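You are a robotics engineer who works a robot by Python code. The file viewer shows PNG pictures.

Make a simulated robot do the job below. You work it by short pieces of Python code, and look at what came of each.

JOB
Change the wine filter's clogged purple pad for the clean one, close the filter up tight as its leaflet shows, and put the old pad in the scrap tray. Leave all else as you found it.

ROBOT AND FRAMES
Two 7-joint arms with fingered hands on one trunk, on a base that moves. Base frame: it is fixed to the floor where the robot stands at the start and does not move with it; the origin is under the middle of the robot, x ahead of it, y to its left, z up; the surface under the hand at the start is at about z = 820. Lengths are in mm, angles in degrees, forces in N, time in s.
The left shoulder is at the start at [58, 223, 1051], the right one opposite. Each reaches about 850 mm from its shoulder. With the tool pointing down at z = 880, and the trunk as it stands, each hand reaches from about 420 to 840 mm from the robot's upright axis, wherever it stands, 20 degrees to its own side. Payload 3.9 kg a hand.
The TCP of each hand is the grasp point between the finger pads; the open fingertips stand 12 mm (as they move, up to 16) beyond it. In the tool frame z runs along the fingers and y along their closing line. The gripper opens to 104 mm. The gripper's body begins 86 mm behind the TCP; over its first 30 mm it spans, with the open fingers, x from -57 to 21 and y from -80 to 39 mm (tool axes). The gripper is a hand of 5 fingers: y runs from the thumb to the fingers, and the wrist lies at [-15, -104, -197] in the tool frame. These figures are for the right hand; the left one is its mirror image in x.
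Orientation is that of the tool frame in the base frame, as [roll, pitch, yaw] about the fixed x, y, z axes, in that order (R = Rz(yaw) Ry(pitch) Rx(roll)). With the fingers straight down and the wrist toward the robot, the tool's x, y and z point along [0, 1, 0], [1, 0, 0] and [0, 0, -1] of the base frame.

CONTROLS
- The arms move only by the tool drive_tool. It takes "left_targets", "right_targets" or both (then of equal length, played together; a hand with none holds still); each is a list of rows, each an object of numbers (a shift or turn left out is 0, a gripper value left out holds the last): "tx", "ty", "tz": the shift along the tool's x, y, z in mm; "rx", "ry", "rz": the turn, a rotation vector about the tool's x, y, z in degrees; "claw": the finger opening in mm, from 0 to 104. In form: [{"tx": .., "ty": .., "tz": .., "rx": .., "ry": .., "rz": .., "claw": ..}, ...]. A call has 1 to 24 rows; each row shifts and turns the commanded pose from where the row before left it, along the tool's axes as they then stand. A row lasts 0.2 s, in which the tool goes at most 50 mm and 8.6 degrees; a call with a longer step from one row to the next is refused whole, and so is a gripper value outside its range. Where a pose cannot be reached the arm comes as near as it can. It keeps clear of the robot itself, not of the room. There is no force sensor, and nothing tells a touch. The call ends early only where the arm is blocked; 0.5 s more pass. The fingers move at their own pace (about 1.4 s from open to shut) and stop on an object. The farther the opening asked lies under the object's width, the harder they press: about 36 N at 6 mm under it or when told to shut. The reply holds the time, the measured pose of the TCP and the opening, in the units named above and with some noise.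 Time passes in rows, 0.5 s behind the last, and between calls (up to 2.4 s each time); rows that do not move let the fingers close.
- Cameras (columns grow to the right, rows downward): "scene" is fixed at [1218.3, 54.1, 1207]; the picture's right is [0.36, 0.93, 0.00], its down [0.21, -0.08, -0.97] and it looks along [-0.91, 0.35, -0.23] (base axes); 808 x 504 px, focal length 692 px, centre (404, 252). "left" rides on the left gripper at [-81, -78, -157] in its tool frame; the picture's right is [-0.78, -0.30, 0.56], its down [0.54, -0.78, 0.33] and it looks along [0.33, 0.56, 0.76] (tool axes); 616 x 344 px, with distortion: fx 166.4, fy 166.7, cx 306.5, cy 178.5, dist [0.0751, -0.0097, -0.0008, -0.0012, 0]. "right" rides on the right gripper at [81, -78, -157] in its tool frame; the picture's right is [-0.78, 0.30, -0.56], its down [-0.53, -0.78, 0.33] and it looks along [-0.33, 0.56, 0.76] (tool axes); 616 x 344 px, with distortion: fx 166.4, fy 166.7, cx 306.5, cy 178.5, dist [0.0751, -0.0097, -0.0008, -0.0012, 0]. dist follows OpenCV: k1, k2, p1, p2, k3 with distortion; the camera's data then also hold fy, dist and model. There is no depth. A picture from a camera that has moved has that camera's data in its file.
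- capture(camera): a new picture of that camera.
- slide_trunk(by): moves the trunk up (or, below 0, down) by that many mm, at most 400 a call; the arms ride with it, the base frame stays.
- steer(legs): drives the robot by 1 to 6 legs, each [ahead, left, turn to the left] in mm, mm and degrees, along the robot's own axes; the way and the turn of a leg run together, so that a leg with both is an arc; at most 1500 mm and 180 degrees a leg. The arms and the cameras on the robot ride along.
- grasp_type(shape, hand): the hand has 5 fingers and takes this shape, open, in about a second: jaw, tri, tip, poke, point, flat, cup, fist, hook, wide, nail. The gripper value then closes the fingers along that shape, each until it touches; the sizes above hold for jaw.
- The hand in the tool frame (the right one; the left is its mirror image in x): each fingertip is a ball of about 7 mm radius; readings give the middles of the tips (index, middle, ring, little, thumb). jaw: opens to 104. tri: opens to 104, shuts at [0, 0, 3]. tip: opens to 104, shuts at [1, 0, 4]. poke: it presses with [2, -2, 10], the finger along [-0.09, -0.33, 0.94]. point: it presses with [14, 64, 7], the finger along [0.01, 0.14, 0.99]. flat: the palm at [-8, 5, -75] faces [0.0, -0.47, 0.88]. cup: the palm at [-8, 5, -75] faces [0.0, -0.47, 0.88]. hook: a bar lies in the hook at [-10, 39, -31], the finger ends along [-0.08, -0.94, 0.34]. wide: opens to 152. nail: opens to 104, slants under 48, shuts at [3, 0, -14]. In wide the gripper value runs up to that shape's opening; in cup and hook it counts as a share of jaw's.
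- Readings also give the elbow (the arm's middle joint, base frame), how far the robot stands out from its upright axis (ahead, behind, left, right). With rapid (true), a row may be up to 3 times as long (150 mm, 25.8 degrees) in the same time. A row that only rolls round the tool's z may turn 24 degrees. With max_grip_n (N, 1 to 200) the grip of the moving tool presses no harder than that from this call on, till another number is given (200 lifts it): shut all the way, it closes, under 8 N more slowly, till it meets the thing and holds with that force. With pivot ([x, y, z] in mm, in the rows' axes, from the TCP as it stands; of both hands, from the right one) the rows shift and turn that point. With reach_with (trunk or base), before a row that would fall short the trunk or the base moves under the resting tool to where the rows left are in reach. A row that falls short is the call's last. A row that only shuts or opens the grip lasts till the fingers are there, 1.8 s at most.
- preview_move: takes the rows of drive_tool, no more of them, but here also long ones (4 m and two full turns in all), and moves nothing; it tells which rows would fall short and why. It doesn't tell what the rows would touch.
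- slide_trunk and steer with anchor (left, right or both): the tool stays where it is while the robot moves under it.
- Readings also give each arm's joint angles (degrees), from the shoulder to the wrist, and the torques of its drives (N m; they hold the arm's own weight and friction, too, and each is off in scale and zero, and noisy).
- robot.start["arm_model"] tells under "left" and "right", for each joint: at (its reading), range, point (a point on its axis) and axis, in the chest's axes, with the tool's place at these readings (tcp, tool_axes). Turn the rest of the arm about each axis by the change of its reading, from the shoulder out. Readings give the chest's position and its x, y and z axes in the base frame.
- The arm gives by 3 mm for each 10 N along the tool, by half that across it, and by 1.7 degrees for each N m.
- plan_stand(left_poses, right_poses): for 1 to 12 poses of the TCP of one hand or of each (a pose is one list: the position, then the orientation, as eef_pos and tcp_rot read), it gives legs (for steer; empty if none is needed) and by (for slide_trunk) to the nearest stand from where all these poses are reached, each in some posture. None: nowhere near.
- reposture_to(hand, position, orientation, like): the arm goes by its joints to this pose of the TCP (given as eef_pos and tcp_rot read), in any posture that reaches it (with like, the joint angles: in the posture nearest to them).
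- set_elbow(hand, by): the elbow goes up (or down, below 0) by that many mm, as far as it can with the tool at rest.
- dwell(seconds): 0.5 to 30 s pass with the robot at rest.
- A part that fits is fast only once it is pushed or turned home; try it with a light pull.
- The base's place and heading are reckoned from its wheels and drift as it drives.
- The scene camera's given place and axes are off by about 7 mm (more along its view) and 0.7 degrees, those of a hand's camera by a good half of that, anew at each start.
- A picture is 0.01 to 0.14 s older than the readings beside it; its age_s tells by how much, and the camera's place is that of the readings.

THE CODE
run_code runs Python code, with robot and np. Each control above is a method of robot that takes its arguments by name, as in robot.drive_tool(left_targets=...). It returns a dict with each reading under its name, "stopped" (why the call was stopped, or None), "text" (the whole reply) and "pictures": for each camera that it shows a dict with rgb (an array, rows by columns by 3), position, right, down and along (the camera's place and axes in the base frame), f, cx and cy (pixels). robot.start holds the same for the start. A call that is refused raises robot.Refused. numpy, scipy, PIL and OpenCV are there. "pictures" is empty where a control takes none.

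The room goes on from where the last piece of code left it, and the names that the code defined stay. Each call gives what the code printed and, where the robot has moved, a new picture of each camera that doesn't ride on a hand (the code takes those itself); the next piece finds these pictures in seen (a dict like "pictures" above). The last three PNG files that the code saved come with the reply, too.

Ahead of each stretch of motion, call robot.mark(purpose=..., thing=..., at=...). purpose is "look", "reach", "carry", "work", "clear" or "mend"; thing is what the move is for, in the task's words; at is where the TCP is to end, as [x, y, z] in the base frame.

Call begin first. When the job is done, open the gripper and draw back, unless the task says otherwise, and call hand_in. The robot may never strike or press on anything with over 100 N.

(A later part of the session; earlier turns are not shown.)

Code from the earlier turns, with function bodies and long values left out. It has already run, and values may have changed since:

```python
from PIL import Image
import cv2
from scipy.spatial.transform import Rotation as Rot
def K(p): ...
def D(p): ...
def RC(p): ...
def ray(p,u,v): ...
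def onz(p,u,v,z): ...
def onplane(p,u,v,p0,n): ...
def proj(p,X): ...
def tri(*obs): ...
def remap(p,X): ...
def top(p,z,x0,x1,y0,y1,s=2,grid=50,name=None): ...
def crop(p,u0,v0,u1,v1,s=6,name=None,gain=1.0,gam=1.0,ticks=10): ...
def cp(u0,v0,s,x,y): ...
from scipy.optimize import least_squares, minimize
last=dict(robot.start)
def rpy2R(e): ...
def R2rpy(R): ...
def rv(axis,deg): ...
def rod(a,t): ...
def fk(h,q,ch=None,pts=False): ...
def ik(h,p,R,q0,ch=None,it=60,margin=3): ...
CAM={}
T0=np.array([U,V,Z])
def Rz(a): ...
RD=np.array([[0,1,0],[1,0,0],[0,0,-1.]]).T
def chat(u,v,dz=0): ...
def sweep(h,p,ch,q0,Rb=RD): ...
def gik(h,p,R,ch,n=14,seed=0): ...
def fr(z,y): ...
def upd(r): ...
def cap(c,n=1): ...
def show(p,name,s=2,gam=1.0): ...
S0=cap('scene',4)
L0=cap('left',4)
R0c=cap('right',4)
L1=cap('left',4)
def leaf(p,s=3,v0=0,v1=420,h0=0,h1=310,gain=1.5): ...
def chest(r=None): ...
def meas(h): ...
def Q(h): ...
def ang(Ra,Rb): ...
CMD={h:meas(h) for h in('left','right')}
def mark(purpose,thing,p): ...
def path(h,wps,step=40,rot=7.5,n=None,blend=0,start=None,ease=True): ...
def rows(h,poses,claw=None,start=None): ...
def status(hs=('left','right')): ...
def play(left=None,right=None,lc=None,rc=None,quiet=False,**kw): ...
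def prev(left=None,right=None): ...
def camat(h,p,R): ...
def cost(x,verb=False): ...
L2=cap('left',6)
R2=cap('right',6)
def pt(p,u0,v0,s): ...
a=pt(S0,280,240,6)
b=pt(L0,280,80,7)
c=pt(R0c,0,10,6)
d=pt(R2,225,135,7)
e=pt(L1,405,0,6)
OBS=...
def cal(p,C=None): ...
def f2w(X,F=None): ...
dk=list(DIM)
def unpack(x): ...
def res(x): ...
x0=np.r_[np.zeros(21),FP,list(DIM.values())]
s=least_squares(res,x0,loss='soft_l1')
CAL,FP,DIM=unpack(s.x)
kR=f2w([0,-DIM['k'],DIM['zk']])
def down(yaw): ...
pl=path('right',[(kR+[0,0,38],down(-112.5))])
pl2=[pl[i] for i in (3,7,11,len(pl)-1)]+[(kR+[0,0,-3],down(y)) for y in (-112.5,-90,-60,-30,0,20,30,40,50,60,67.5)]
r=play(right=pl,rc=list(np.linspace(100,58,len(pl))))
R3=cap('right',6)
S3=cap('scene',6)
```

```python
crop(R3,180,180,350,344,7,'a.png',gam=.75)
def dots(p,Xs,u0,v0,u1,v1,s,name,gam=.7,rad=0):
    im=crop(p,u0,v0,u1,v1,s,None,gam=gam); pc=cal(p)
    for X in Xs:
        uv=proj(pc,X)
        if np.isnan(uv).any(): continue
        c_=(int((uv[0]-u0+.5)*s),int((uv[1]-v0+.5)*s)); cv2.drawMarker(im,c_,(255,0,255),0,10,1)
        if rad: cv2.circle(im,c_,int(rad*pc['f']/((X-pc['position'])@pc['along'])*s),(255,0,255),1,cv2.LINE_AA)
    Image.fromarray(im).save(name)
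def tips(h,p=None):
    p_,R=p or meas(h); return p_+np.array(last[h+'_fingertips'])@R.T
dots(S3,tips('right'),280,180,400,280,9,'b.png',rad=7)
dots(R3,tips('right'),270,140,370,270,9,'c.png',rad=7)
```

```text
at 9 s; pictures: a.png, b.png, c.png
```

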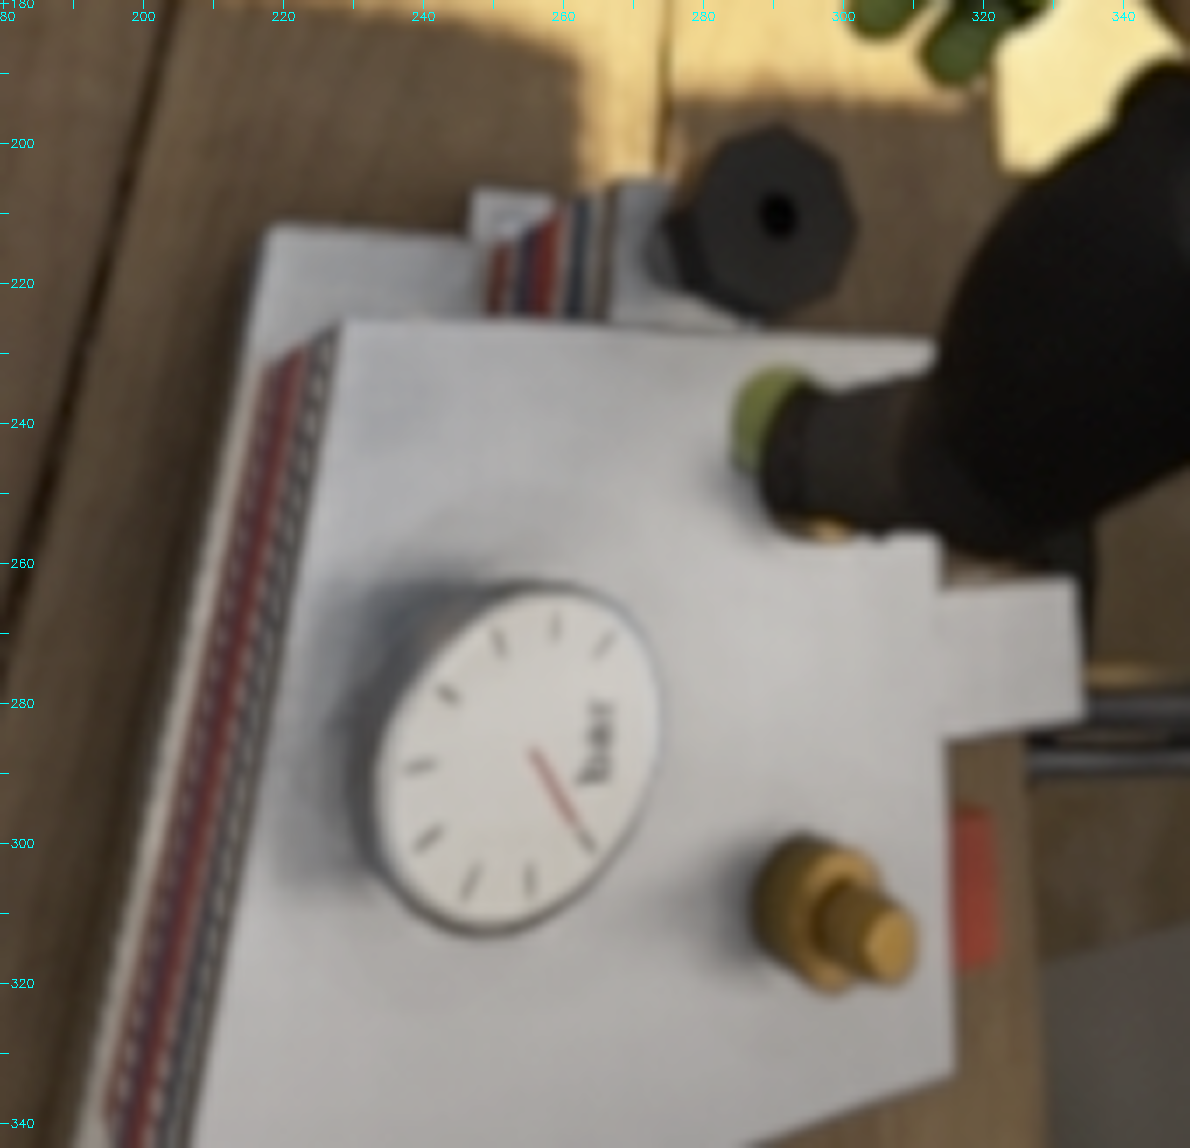

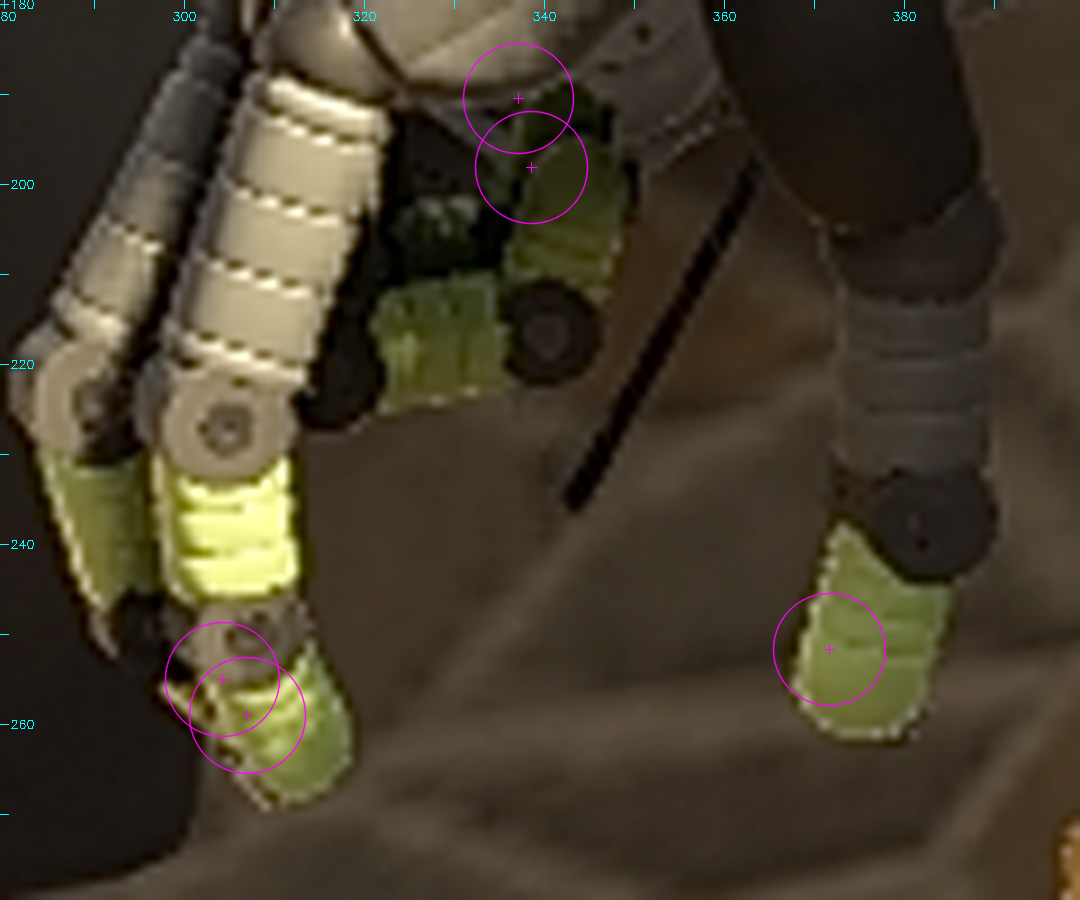

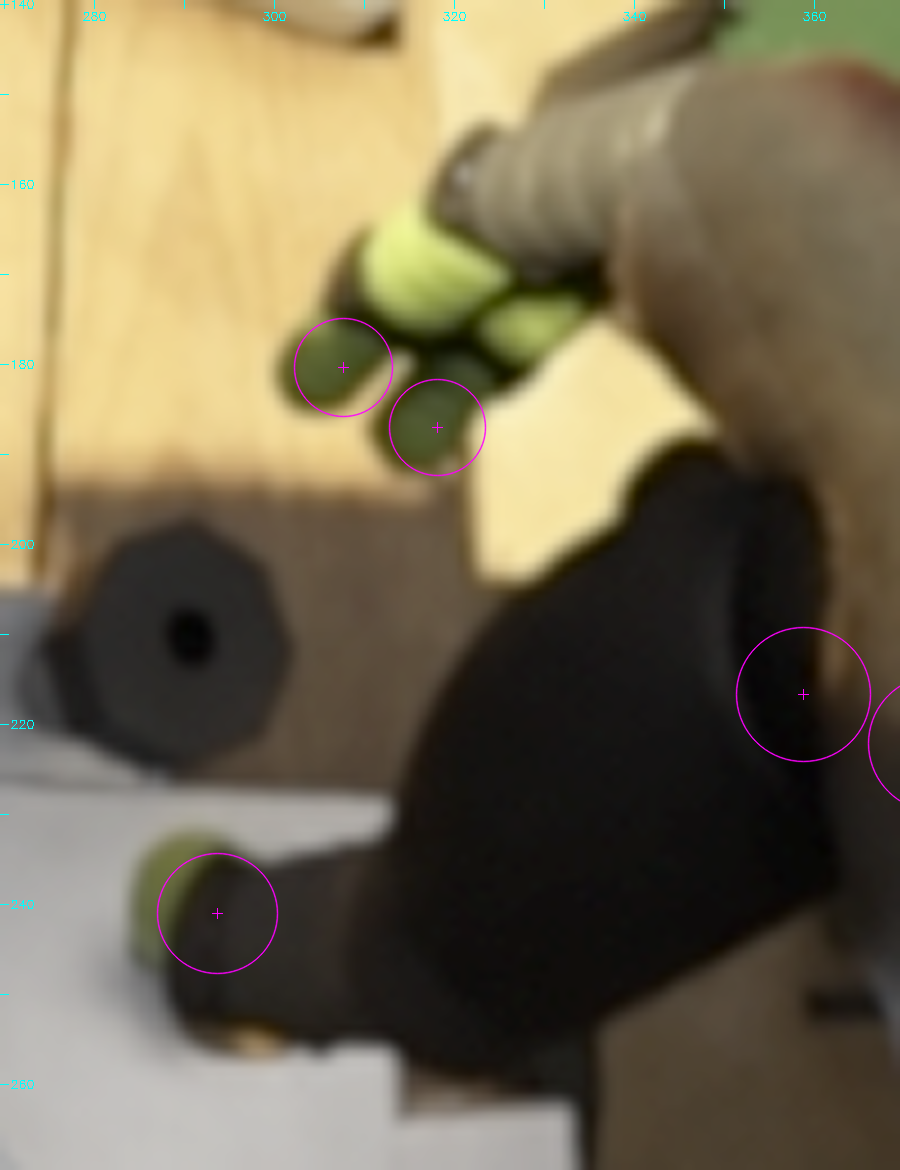

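```python
f_=pt(R3,180,180,7)
for k,xy in {'a,-a,zt':(340,321),'-a,a,zt':(956,1075),'-t,-tw,zt':(1074,577),'-t,tw,zt':(1086,717),'-a,-tw,zt':(942,590),'-a,tw,zt':(947,742),'bx,-by,zb':(268,226),'w,-e,zt':(620,178),'w,-a,zt':(610,323),'0,-k,zk':(777,215)}.items(): OBS[k].append(f_(*xy))
# exact mounts as given: tool pose from a camera's reported pose
for h in CAM:
    sgn=1 if h=='right' else -1
    M=np.array([[-0.778,0.297*sgn,-0.555*sgn],[-0.534*sgn,-0.777,0.333],[-0.332*sgn,0.556,0.762]]); 
    print(h,np.round(RC(R3 if h=='right' else L2)@meas(h)[1],4).tolist(),meas(h)[1].T@((R3 if h=='right' else L2)['position']-meas(h)[0]))
tp=tips('right'); g1=pt(S3,280,180,9); g2=pt(R3,270,140,9)
TIPOBS=[(tp[0],)+g1(295,748),(tp[4],)+g1(858,682),(tp[0],)+g2(322,366),(tp[1],)+g2(420,428),(tp[4],)+g2(192,890)]
from scipy.ndimage import map_coordinates, gaussian_filter1d
def layer_poly(Dm,tab):
    a,w,e,t,tw=[Dm[k] for k in('a','w','e','t','tw')]; pw=Dm.get('pw',30)
    tb={'c':[(-a,tw),(-t,tw),(-t,-tw),(-a,-tw),(-a,-a)],'r':[(-a,-a+pw),(-t,-a+pw),(-t,-a)],'l':[(-t,a),(-t,a-pw),(-a,a-pw),(-a,-a)]}[tab]
    return [(a,-a),(a,a),(w,a),(w,e),(-w,e),(-w,a)]+([] if tab=='l' else [(-a,a)])+tb+[(-w,-a),(-w,-e),(w,-e),(w,-a)]
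def layer_boxes(Dm,tab,z0,z1):
    a,w,e,t,tw=[Dm[k] for k in('a','w','e','t','tw')]; pw=Dm.get('pw',30); y0,y1={'c':(-tw,tw),'r':(-a,-a+pw),'l':(a-pw,a)}[tab]
    return [([-a,-a,z0],[a,a,z1]),([-w,-e,z0],[w,e,z1]),([-t,y0,z0],[-a,y1,z1])]
def loop(poly,z): return [((*poly[i],z),(*poly[(i+1)%len(poly)],z)) for i in range(len(poly))]
def verts(poly,z0,z1): return [((*q,z0),(*q,z1)) for q in poly]
def hit(Xs,cam,boxes,eps=0.6):
    d=cam-Xs; n=np.linalg.norm(d,axis=1,keepdims=True); d=d/n; o=np.zeros(len(Xs),bool)
    for lo,hi in boxes:
        lo=np.array(lo)+eps*.3;hi=np.array(hi)-eps*.3
        t0=(lo-Xs)/(d+1e-12);t1=(hi-Xs)/(d+1e-12); tn=np.minimum(t0,t1).max(1); tf=np.maximum(t0,t1).min(1)
        o|=(tf>np.maximum(tn,0)+eps)&(tn<n[:,0])
    return o
HM={}
hm=np.zeros((344,616),np.uint8); cv2.fillPoly(hm,[np.array([[616,215],[480,205],[370,138],[300,150],[297,195],[325,200],[280,232],[272,275],[300,280],[365,245],[410,300],[420,344],[616,344]])],1)
HM['right']=hm; HM['left']=hm[:,::-1]
def find_edges(p,segs,pose,boxes=(),rng_=2.5,spacing=3,mask=None,minG=3,trim=2.0):
    """segs in object frame; returns list of (seg idx, t, uv found, normal)"""
    pc=cal(p); o,R=pose; segs=np.array(segs,float); I=[];T=[]
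    A=proj(pc,segs[:,0]@R.T+o);B=proj(pc,segs[:,1]@R.T+o)
    for i in range(len(segs)):
        l=np.linalg.norm(A[i]-B[i])
        if not l>2*trim+1: continue
        k=max(1,int((l-2*trim)/spacing)); I+=[i]*k; T+=list((trim+(np.arange(k)+.5)/k*(l-2*trim))/l)
    I=np.array(I,int);T=np.array(T)
    if not len(I): return I,T,np.zeros((0,2)),np.zeros((0,2))
    X=segs[I,0]*(1-T[:,None])+segs[I,1]*T[:,None]; dX=segs[I,1]-segs[I,0]
    ok=~hit(X,R.T@(pc['position']-o),boxes)
    uv=proj(pc,X@R.T+o); tg=proj(pc,(X+dX*.01)@R.T+o)-uv; tg/=np.linalg.norm(tg,axis=1,keepdims=True); nr=np.c_[-tg[:,1],tg[:,0]]
    H,W=p['rgb'].shape[:2]; ok&=(uv[:,0]>4)&(uv[:,0]<W-5)&(uv[:,1]>4)&(uv[:,1]<H-5)
    uv=np.nan_to_num(uv);nr=np.nan_to_num(nr);tg=np.nan_to_num(tg)
    mask=mask if mask is not None else HM.get(p['cam'])
    if mask is not None: ok&=mask[np.clip(uv[:,1],0,H-1).astype(int),np.clip(uv[:,0],0,W-1).astype(int)]==0
    I,T,uv,nr,tg=I[ok],T[ok],uv[ok],nr[ok],tg[ok]
    ss=np.arange(-rng_-2,rng_+2.01,.1); Pp=uv[:,None,None]+ss[None,:,None,None]*nr[:,None,None]+np.array([-1,0,1])[None,None,:,None]*tg[:,None,None]
    img=(p['rgb']/255.)**p.get('gam',1.5)*255
    pr=np.stack([map_coordinates(img[...,c_],[Pp[...,1],Pp[...,0]],order=3,mode='nearest').mean(2) for c_ in range(3)],-1)
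    G=np.linalg.norm(gaussian_filter1d(pr,5,axis=1,order=1,mode='nearest'),axis=2)*10
    pk=np.zeros_like(G,bool); pk[:,1:-1]=(G[:,1:-1]>=G[:,:-2])&(G[:,1:-1]>G[:,2:]); pk&=np.abs(ss)<=rng_
    sc=np.where(pk,G*np.exp(-ss**2/(2*(rng_*.6)**2)),0); j=sc.argmax(1); ok=(sc.max(1)>0)&(G[np.arange(len(j)),j]>minG)
    return I[ok],T[ok],(uv+ss[j][:,None]*nr)[ok],nr[ok]
def eres(p,segs,pose,E,C=None):
    I,T,uv,nr=E; segs=np.array(segs,float); X=segs[I,0]*(1-T[:,None])+segs[I,1]*T[:,None]
    return np.nan_to_num(((proj(cal(p,C),X@pose[1].T+pose[0])-uv)*nr).sum(1))
def draw(p,items,u0,v0,u1,v1,s,name,gam=.7,E=None):
    im=crop(p,u0,v0,u1,v1,s,None,gam=gam); pc=cal(p)
    for segs,(o,R),boxes in items:
        for A,B in np.array(segs,float):
            X=np.linspace(A,B,max(3,int(np.linalg.norm(A-B)/1.5))); X=X[~hit(X,R.T@(pc['position']-o),boxes)]
            for uv in proj(pc,X@R.T+o):
                if not np.isnan(uv).any(): cv2.circle(im,(int((uv[0]-u0+.5)*s),int((uv[1]-v0+.5)*s)),1,(255,0,255),-1)
    if E is not None:
        for uv in E[2]: cv2.circle(im,(int((uv[0]-u0+.5)*s),int((uv[1]-v0+.5)*s)),2,(0,255,0),-1)
    if name: Image.fromarray(im).save(name)
    return im
def full_model(Dm,scene=False):
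    zb,zt=Dm['zb'],Dm['zt']; bx,by=Dm['bx'],Dm['by']; bp=[(bx,-by),(bx,by),(-bx,by),(-bx,-by)]
    tp_=layer_poly(Dm,'c'); segs=loop(tp_,zt)+loop(bp,zb); boxes=[([-bx,-by,0],[bx,by,zb])]+layer_boxes(Dm,'c',zt-14,zt)+layer_boxes(Dm,'c',zb,zt)[:2]
    segs+=loop(layer_poly(Dm,'r'),Dm['zbl'])[7:10]+loop(layer_poly(Dm,'l'),Dm['zr'])[6:8]
    boxes+=layer_boxes(Dm,'r',Dm['zbl']-16,Dm['zbl'])[2:]+layer_boxes(Dm,'l',Dm['zr']-16,Dm['zr'])[2:]
    for y in(-Dm['k'],Dm['k']): boxes+=[([-19,y-19,Dm['zk']-16],[19,y+19,Dm['zk']+1]),([-10,y-10,zt],[10,y+10,Dm['zk']])]
    boxes+=[([12,-23,zt],[57,23,zt+34]),([-41,-44,zt],[-21,-24,zt+36]),([-41,24,zt],[-21,44,zt+36])]
    if scene: segs+=verts(bp,0,zb)+[v for i,v in enumerate(verts(tp_,zb,zt)) if i in(0,1,13,14,15)]
    return segs,boxes
DIM['pw']=30; dk=list(DIM); EV=[]
def res(x,edges=True):
    C,F,Dm=unpack(x); out=[]
    for k,ob in OBS.items():
        X=f2w(eval(k.replace('2*tw','pw'),{},Dm),F)
        for p,uv in ob: out+=list((proj(cal(p,C),X)-uv)/(0.4 if k.endswith('zk') else 1.0))
    for X,p,uv in TIPOBS: out+=list((proj(cal(p,C),X)-uv)/0.6)
    for p,E in EV: out+=list(eres(p,full_model(Dm,p['cam']=='scene')[0],(F[:3],Rz(F[3]+1e-12)),E,C)/1.0)
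    out+=list(x[:6]/[5,5,8,.5,.5,.5])+list(x[6:18]/([2.5]*3+[.3]*3+[2.5]*3+[.3]*3))+list(x[18:21]/[4,4,.4])+[(F[2]-820)/3]
    return np.array(out)
def pack(): return np.r_[CAL['scene'],CAL['left'],CAL['right'],CAL['pre'],FP,[DIM[k] for k in dk]]
def FPOSE(): return FP[:3],Rz(FP[3]+1e-12)
VIEWS=[S0,L0,R0c,L1,R2,R3]
for it in range(3):
    s=least_squares(res,pack(),loss='soft_l1',f_scale=.7); CAL,FP,DIM=unpack(s.x)
    EV=[(p,find_edges(p,full_model(DIM,p['cam']=='scene')[0],FPOSE(),full_model(DIM)[1],rng_=2)) for p in VIEWS]
    print(FP,f2w([0,-DIM['k'],DIM['zk']]),[(len(E[0]),round(float(np.std(eres(p,full_model(DIM,p['cam']=='scene')[0],FPOSE(),E))),2)) for p,E in EV])
print(CAL,{k:round(float(v),1) for k,v in DIM.items()},np.sqrt(np.diag(np.linalg.inv(s.jac.T@s.jac)))[21:25]); print([(proj(cal(p),X)-uv) for X,p,uv in TIPOBS])
sg,bx_=full_model(DIM,True); draw(S0,[(sg,FPOSE(),bx_)],280,240,510,470,5,'a.png',E=EV[0][1]); sg,bx_=full_model(DIM); draw(R3,[(sg,FPOSE(),bx_)],180,180,350,344,6,'b.png',E=EV[5][1])
```

```text
left [[-0.7755, -0.2941, 0.5587], [0.5348, -0.7763, 0.3337], [0.3356, 0.5575, 0.7593]] [ -79.99  -77.56 -157.4 ]
right [[-0.7743, 0.2967, -0.5589], [-0.5367, -0.7758, 0.3318], [-0.3352, 0.5569, 0.76]] [  82.29  -79.07 -155.68]
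[546.72 162.33 821.58  -0.12] [546.55  79.79 997.91] [(295, 0.57), (112, 0.39), (194, 0.46), (139, 0.38), (57, 0.36), (143, 0.19)]
[546.55 162.52 822.33  -0.12] [546.38  80.19 998.11] [(295, 0.53), (112, 0.36), (194, 0.39), (139, 0.35), (56, 0.34), (143, 0.17)]
[546.51 162.51 822.29  -0.14] [546.32  80.22 998.04] [(293, 0.51), (113, 0.35), (194, 0.38), (138, 0.34), (58, 0.4), (143, 0.17)]
{'scene': array([-2.94, -3.95, -0.97, -0.1 ,  0.18, -0.17]), 'left': array([-0.07,  0.49, -2.82, -0.24, -0.19, -0.45]), 'right': array([ 3.78,  0.26, -5.56,  0.19,  0.13,  0.03]), 'pre': array([ 0.79,  0.92, -0.02])} {'a': 65.9, 'w': 16.0, 'e': 98.2, 'zt': 132.8, 'zb': 38.3, 'bx': 69.5, 'by': 98.7, 'k': 82.3, 'zk': 175.7, 't': 105.9, 'tw': 13.8, 'zr': 98.0, 'zbl': 117.2, 'sy': 112.1, 'pw': 29.3} [0.42 0.41 1.29 0.21]
[array([-2.28, -0.09]), array([-0.56, -0.19]), array([-0.09, -0.57]), array([-0.59, -0.98]), array([0.18, 0.53])]
at 9 s; pictures: a.png, b.png
```

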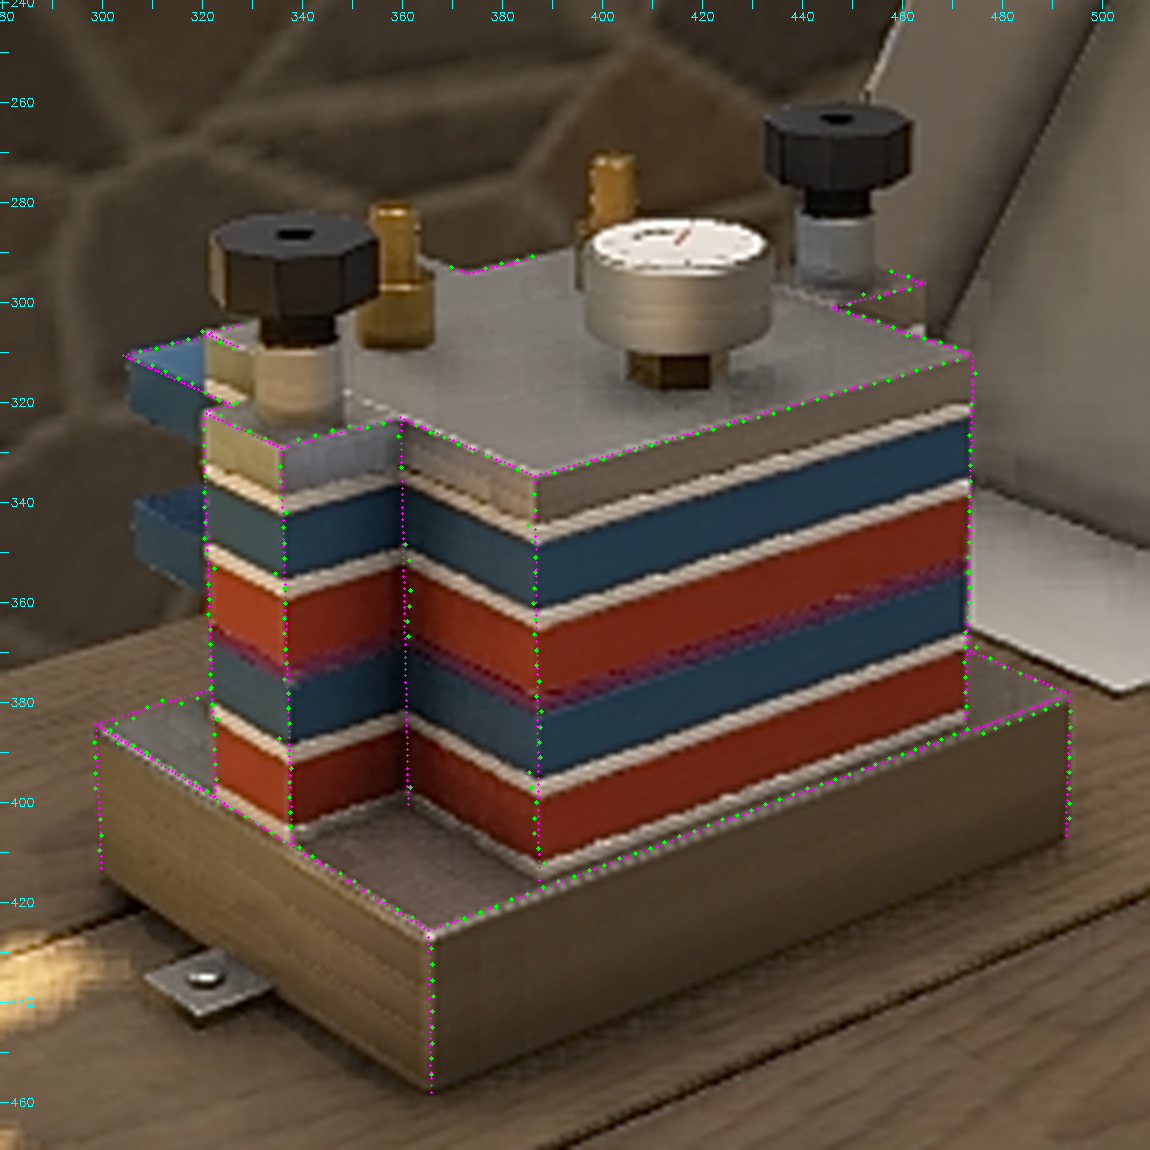

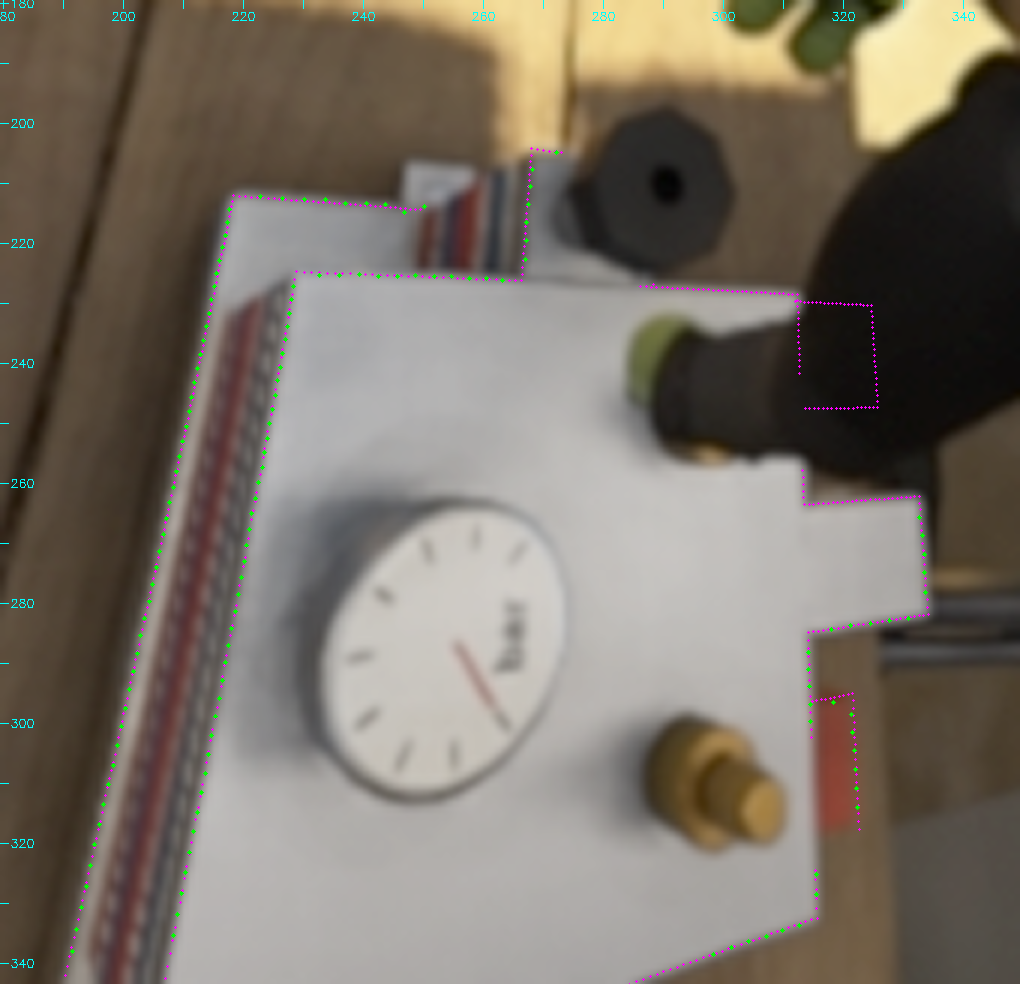

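```python
ps=[robot.capture(camera='right')['pictures']['right'] for i in range(12)]
A=np.array([T0@p['position'] for p in ps]); print(A.mean(0),A.std(0)); B=np.array([ang(RC(ps[0]),RC(p)) for p in ps]); print(B.std(0))
print(np.std([p['rgb'].astype(float) for p in ps],0).mean())
print('tool from cam',A.mean(0)-CMD['right'][1]@[81,-78,-157],'cmd',CMD['right'][0],'meas',meas('right')[0])
# layer heights on the far face
zs=np.arange(30,140,.1); ys=np.arange(-55,55,1.)
X=f2w(np.stack(np.broadcast_arrays(66.,ys[None,:],zs[:,None]),-1)); im=remap(cal(S0),X).astype(float).mean(1)
G=np.linalg.norm(gaussian_filter1d(im,4,axis=0,order=1),axis=1); from scipy.signal import find_peaks
print(zs[find_peaks(G,height=G.max()*.08,distance=15)[0]])
zs=np.arange(125,182,.1); X=f2w(np.array([0,-82.3,0])+np.stack(np.broadcast_arrays(0.,np.arange(-25,25,.1)[None,:],zs[::-1,None]),-1)@Rz(-33).T)
im=(255*(remap(cal(S0),X)/255.)**.6).astype(np.uint8); im=cv2.resize(im,None,fx=2,fy=2)
for z in range(130,182,5): cv2.putText(im,'-'+str(z),(0,int((182-z)*20)+4),0,.5,(0,255,255))
Image.fromarray(im).save('a.png')
```

```text
[ 654.36  124.74 1190.1 ] [0. 0. 0.]
[0. 0. 0.]
3.102341488009163
tool from cam [ 549.68   83.68 1033.1 ] cmd [ 548.     82.48 1032.21] meas [ 548.68   83.23 1034.  ]
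[ 33.9  36.7  38.7  40.5  42.4  44.4  58.3  62.1  64.1  77.9  98.  100.
 101.8 103.8 115.8 117.8 119.9 121.5 123.3 132.5 134.2]
at 9 s; pictures: a.png
```

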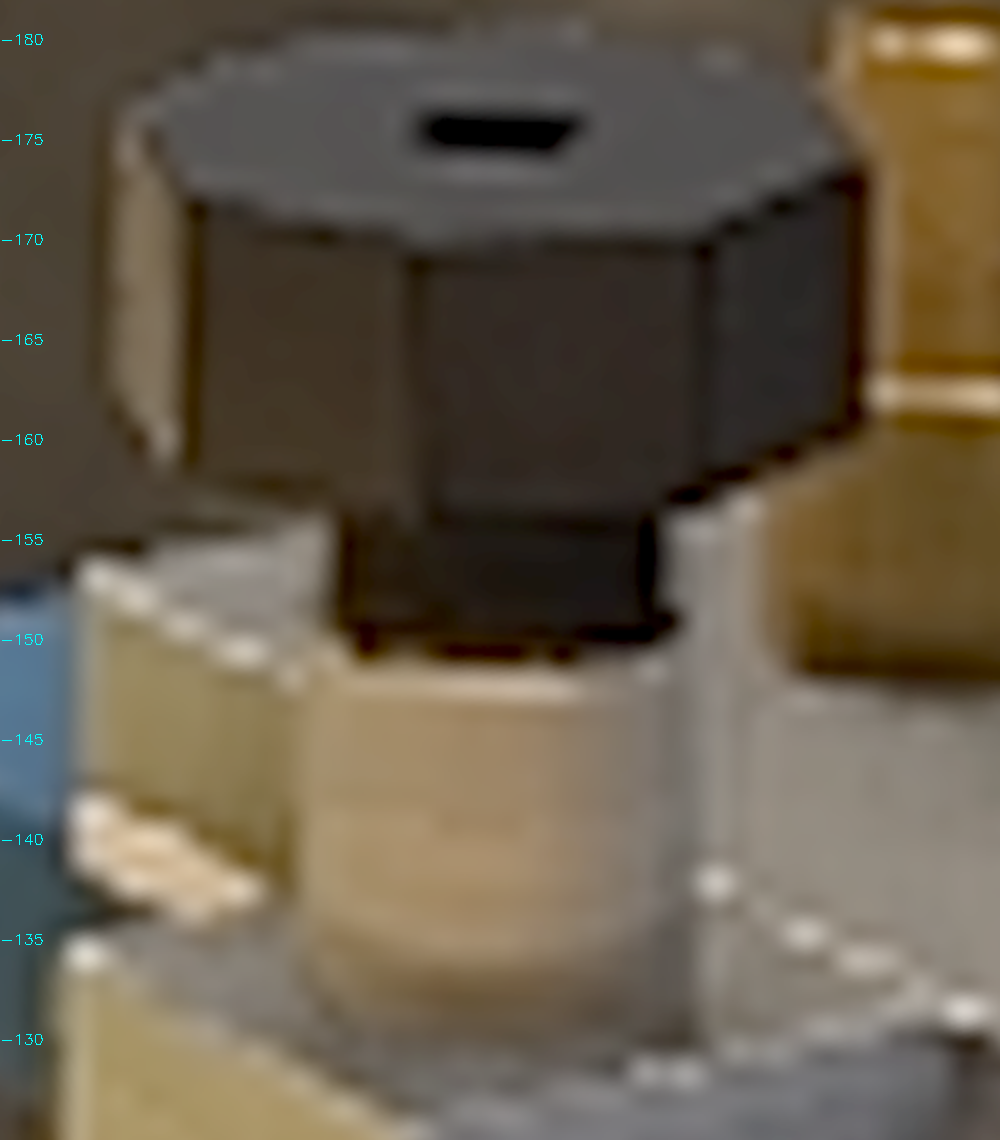

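```python
CMD['right']=(CMD['right'][0]+[1.2,1.0,1.2],CMD['right'][1])
kR=f2w([0,-82.2,175.3]); gR=np.array([kR[0],kR[1],993.4])
def hold(h,n=1): return [CMD[h]]*n
def turn(h,y0,y1,p,dz=0,step=20,first=None):
    n=int(np.ceil(abs(y1-y0)/step))+1; w=np.ones(n); w[0]=w[-1]=.5; t=np.cumsum(w)/w.sum()
    return [(np.array(p)+[0,0,dz*x],down(y0+(y1-y0)*x)) for x in t]
mark('reach','right knob',gR)
r=play(right=path('right',[(gR,down(-112.5))],step=20),rc=50)
r=play(right=hold('right'),rc=20); print(r['right_fingertips'])
S4=cap('scene',3); R4=cap('right',3)
crop(S4,290,220,400,340,8,'a.png',gam=.6); crop(R4,240,150,370,280,7,'b.png',gam=.6)
```

```text
right at [546.57  78.45 993.4 ] err [ 0.26 -1.86  0.  ] rot err [ 0.07 -0.35  0.2 ] grip 49.9 q [ 136.   -6. -130.   58.  -51.  114.  -24.] tq [13.2, 4.13, 3.99, -4.98, -0.24, 0.4, 0.09]
right at [546.35  78.73 993.1 ] err [ 0.03 -1.58 -0.3 ] rot err [ 0.07 -0.35  0.2 ] grip 25.9 q [ 136.   -6. -130.   58.  -51.  114.  -24.] tq [13.08, 4.2, 3.86, -4.9, -0.36, 0.62, 0.04]
[[10.0, 21.5, 3.9], [-9.4, 20.3, 2.9], [-24.5, -6.7, -60.7], [-36.3, -7.4, -67.0], [-0.1, -21.3, 1.8]]
at 13 s; pictures: scene, a.png, b.png
```

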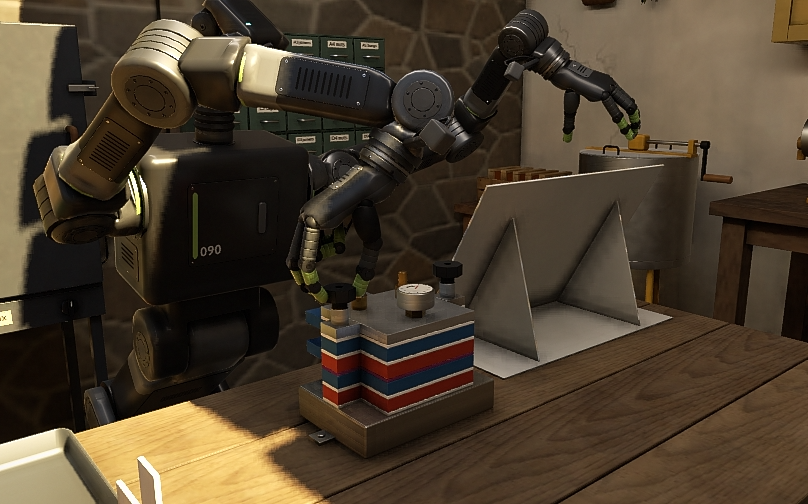

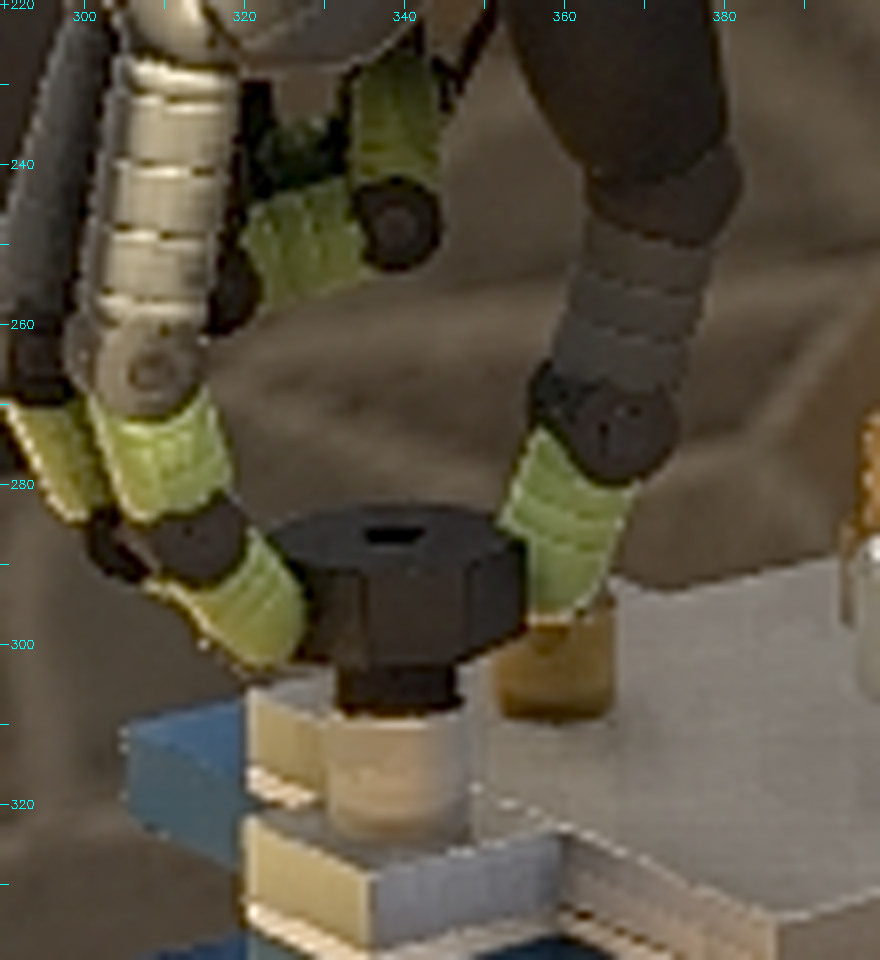

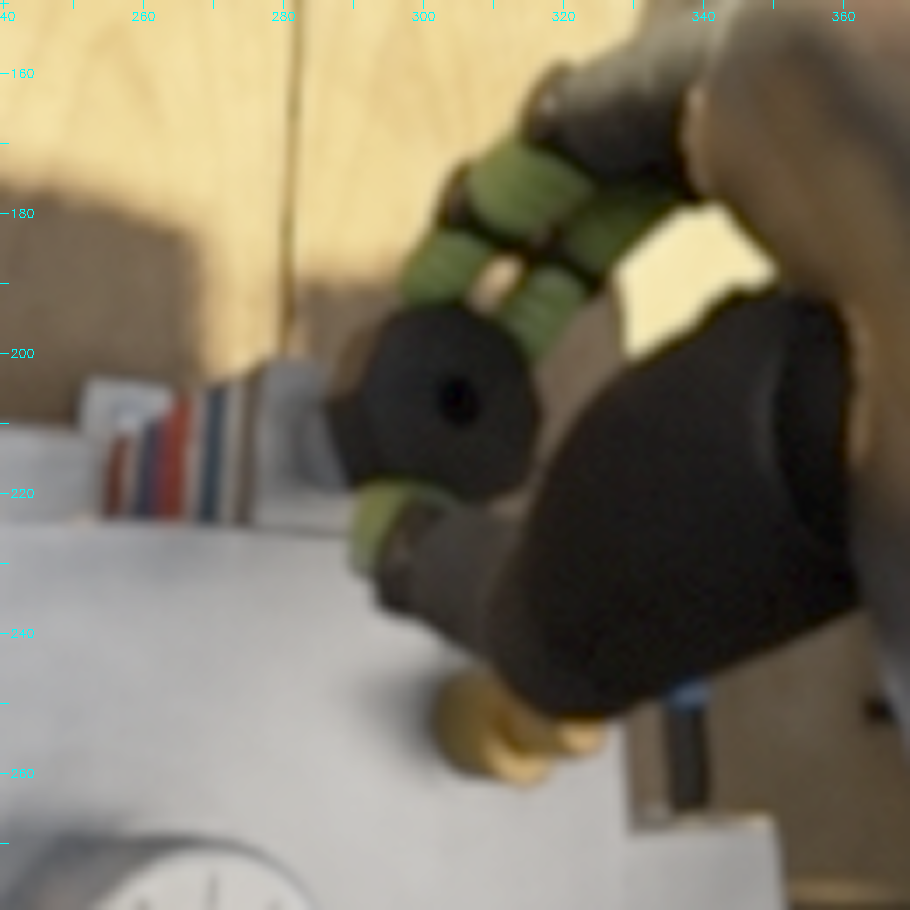

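```python
mark('work','right knob',gR)
pl=[(gR,down(y)) for y in (-112.5,-108,-100,-90)]+turn('right',-90,45,gR,dz=.5,step=18)
r=play(right=pl,rc=14); print(r['right_fingertips'])
S5=cap('scene',3); R5=cap('right',3)
crop(S5,290,220,400,340,8,'a.png',gam=.6); show(R5,'b.png',gam=.7)
```

```text
right at [544.74  79.27 994.7 ] err [-1.58 -1.04  0.8 ] rot err [ 0.14 -0.42  0.4 ] grip 24.7 q [ 127.   39. -101.  102.  -79.   56. -161.] tq [11.06, -0.11, 9.09, -4.95, -1.11, -0.87, -0.02]
[[8.7, 18.6, 3.6], [-8.1, 22.1, 3.5], [-24.7, -4.2, -65.8], [-37.3, -4.5, -72.3], [-3.2, -20.5, 1.8]]
at 16 s; pictures: scene, a.png, b.png
```

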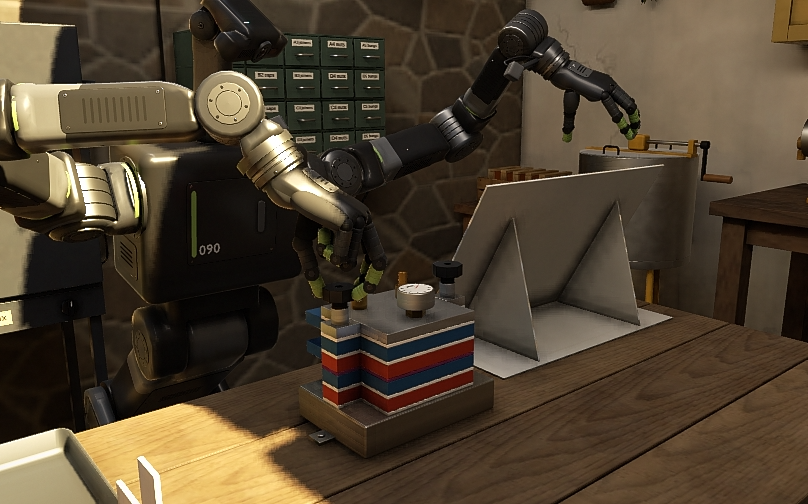

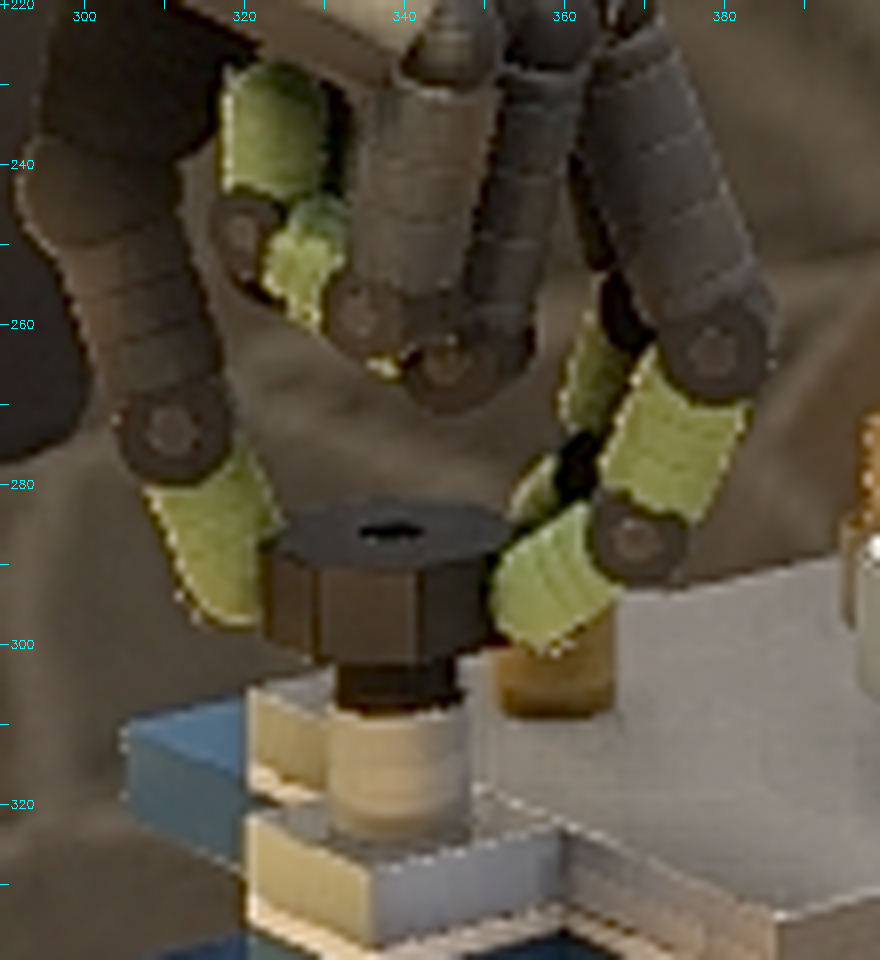

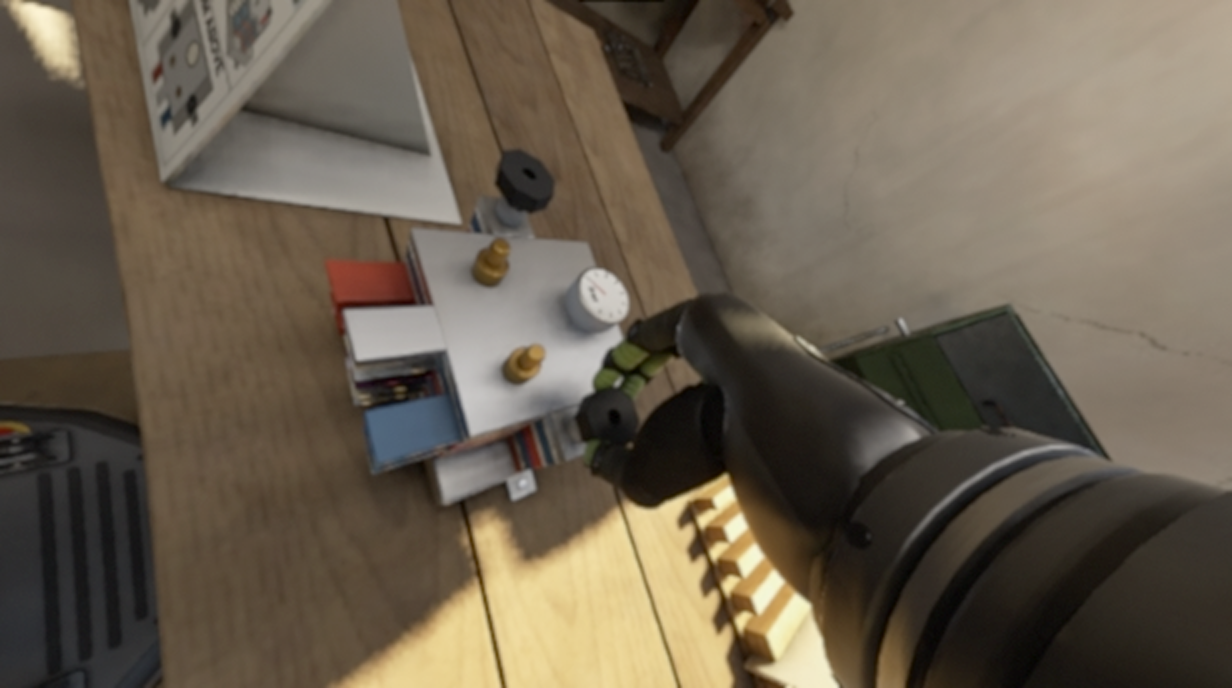

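```python
def octa(r,a0=0): return [(r*np.cos(np.radians(a0+45*i)),r*np.sin(np.radians(a0+45*i))) for i in range(8)]
KS=loop(octa(18),0)+loop(octa(18),-14)+verts(octa(18),-14,0)
def knob_vis(p,pose):
    c_=pose[1].T@(cal(p)['position']-pose[0]); fv=[(c_[:2]-np.array(q))@np.array(q)>0 for q in octa(16.63,22.5)]
    o=octa(18); T_=loop(o,0); B_=loop(o,-14); V_=verts(o,-14,0)
    return T_+[B_[i] for i in range(8) if fv[i]]+[V_[i] for i in range(8) if fv[i] or fv[i-1]]
def knobfit(p,c0,a0=None,free=(2,),name=None,mask=None):
    best=None
    for a_ in ([a0] if a0 is not None else np.arange(0,45,7.5)):
      for dz in (0,1.5):
        x=np.r_[np.array(c0,float)+[0,0,dz],a_]; idx=list(free)+[3]
        for rg in (2,1.3,1.0):
            pose=(x[:3],Rz(x[3]+1e-9)); sg=knob_vis(p,pose); E=find_edges(p,sg,pose,rng_=rg,spacing=1.5,minG=1.0,trim=1.5,mask=mask)
            def f(y):
                xx=x.copy();xx[idx]=y; return eres(p,sg,(xx[:3],Rz(xx[3]+1e-9)),E)
            s=least_squares(f,x[idx],loss='cauchy',f_scale=.4); x[idx]=s.x
        sc=np.sum(np.exp(-s.fun**2/.18))
        if best is None or sc>best[0]: best=(sc,x.copy(),sg,E)
    sc,x,sg,E=best
    if name:
        u,v=proj(cal(p),x[:3]).astype(int); draw(p,[(sg,(x[:3],Rz(x[3]+1e-9)),[])],u-40,v-25,u+40,v+50,10,name,gam=.55,E=E)
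    return x[:3],round(x[3]%45,1),round(sc)
for p in (S0,S3,S4,S5): print(knobfit(p,kR,name='a.png'))
print(knobfit(S0,f2w([0,82.2,175.3])))
VIEWS+=[R4,R5]
def refit(n=2):
    global CAL,FP,DIM,EV
    for it in range(n):
        EV=[(p,find_edges(p,full_model(DIM,p['cam']=='scene')[0],FPOSE(),full_model(DIM)[1],rng_=2)) for p in VIEWS]
        s=least_squares(res,pack(),loss='soft_l1',f_scale=.7); CAL,FP,DIM=unpack(s.x)
    print(FP,[(len(E[0]),round(float(np.std(eres(p,full_model(DIM,p['cam']=='scene')[0],FPOSE(),E))),2)) for p,E in EV]); print(CAL,np.sqrt(np.diag(np.linalg.inv(s.jac.T@s.jac)))[21:25])
refit(3)
sg,bx_=full_model(DIM); draw(R5,[(sg,FPOSE(),bx_)],150,60,330,260,5,'b.png',E=EV[-1][1])
```

```text
(array([546.32,  80.31, 997.67]), np.float64(3.2), 37)
(array([546.32,  80.31, 997.57]), np.float64(3.4), 41)
(array([546.32,  80.31, 997.64]), np.float64(41.3), 39)
(array([546.32,  80.31, 998.05]), np.float64(20.6), 45)
(array([546.71, 244.71, 997.79]), np.float64(41.2), 33)
[546.49 161.36 822.6   -0.85] [(294, 0.52), (114, 0.35), (195, 0.45), (140, 0.31), (59, 0.5), (143, 0.42), (153, 0.55), (187, 0.43)]
{'scene': array([-12.06,  -5.26,   0.88,   0.02,  -0.39,  -0.33]), 'left': array([-1.3 , -1.49,  0.29, -0.66, -0.34, -0.94]), 'right': array([ 2.45, -0.6 , -4.54,  0.36, -0.31, -0.51]), 'pre': array([-2.84,  3.44, -0.15])} [0.21 0.22 1.23 0.14]
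at 16 s; pictures: a.png, b.png
```

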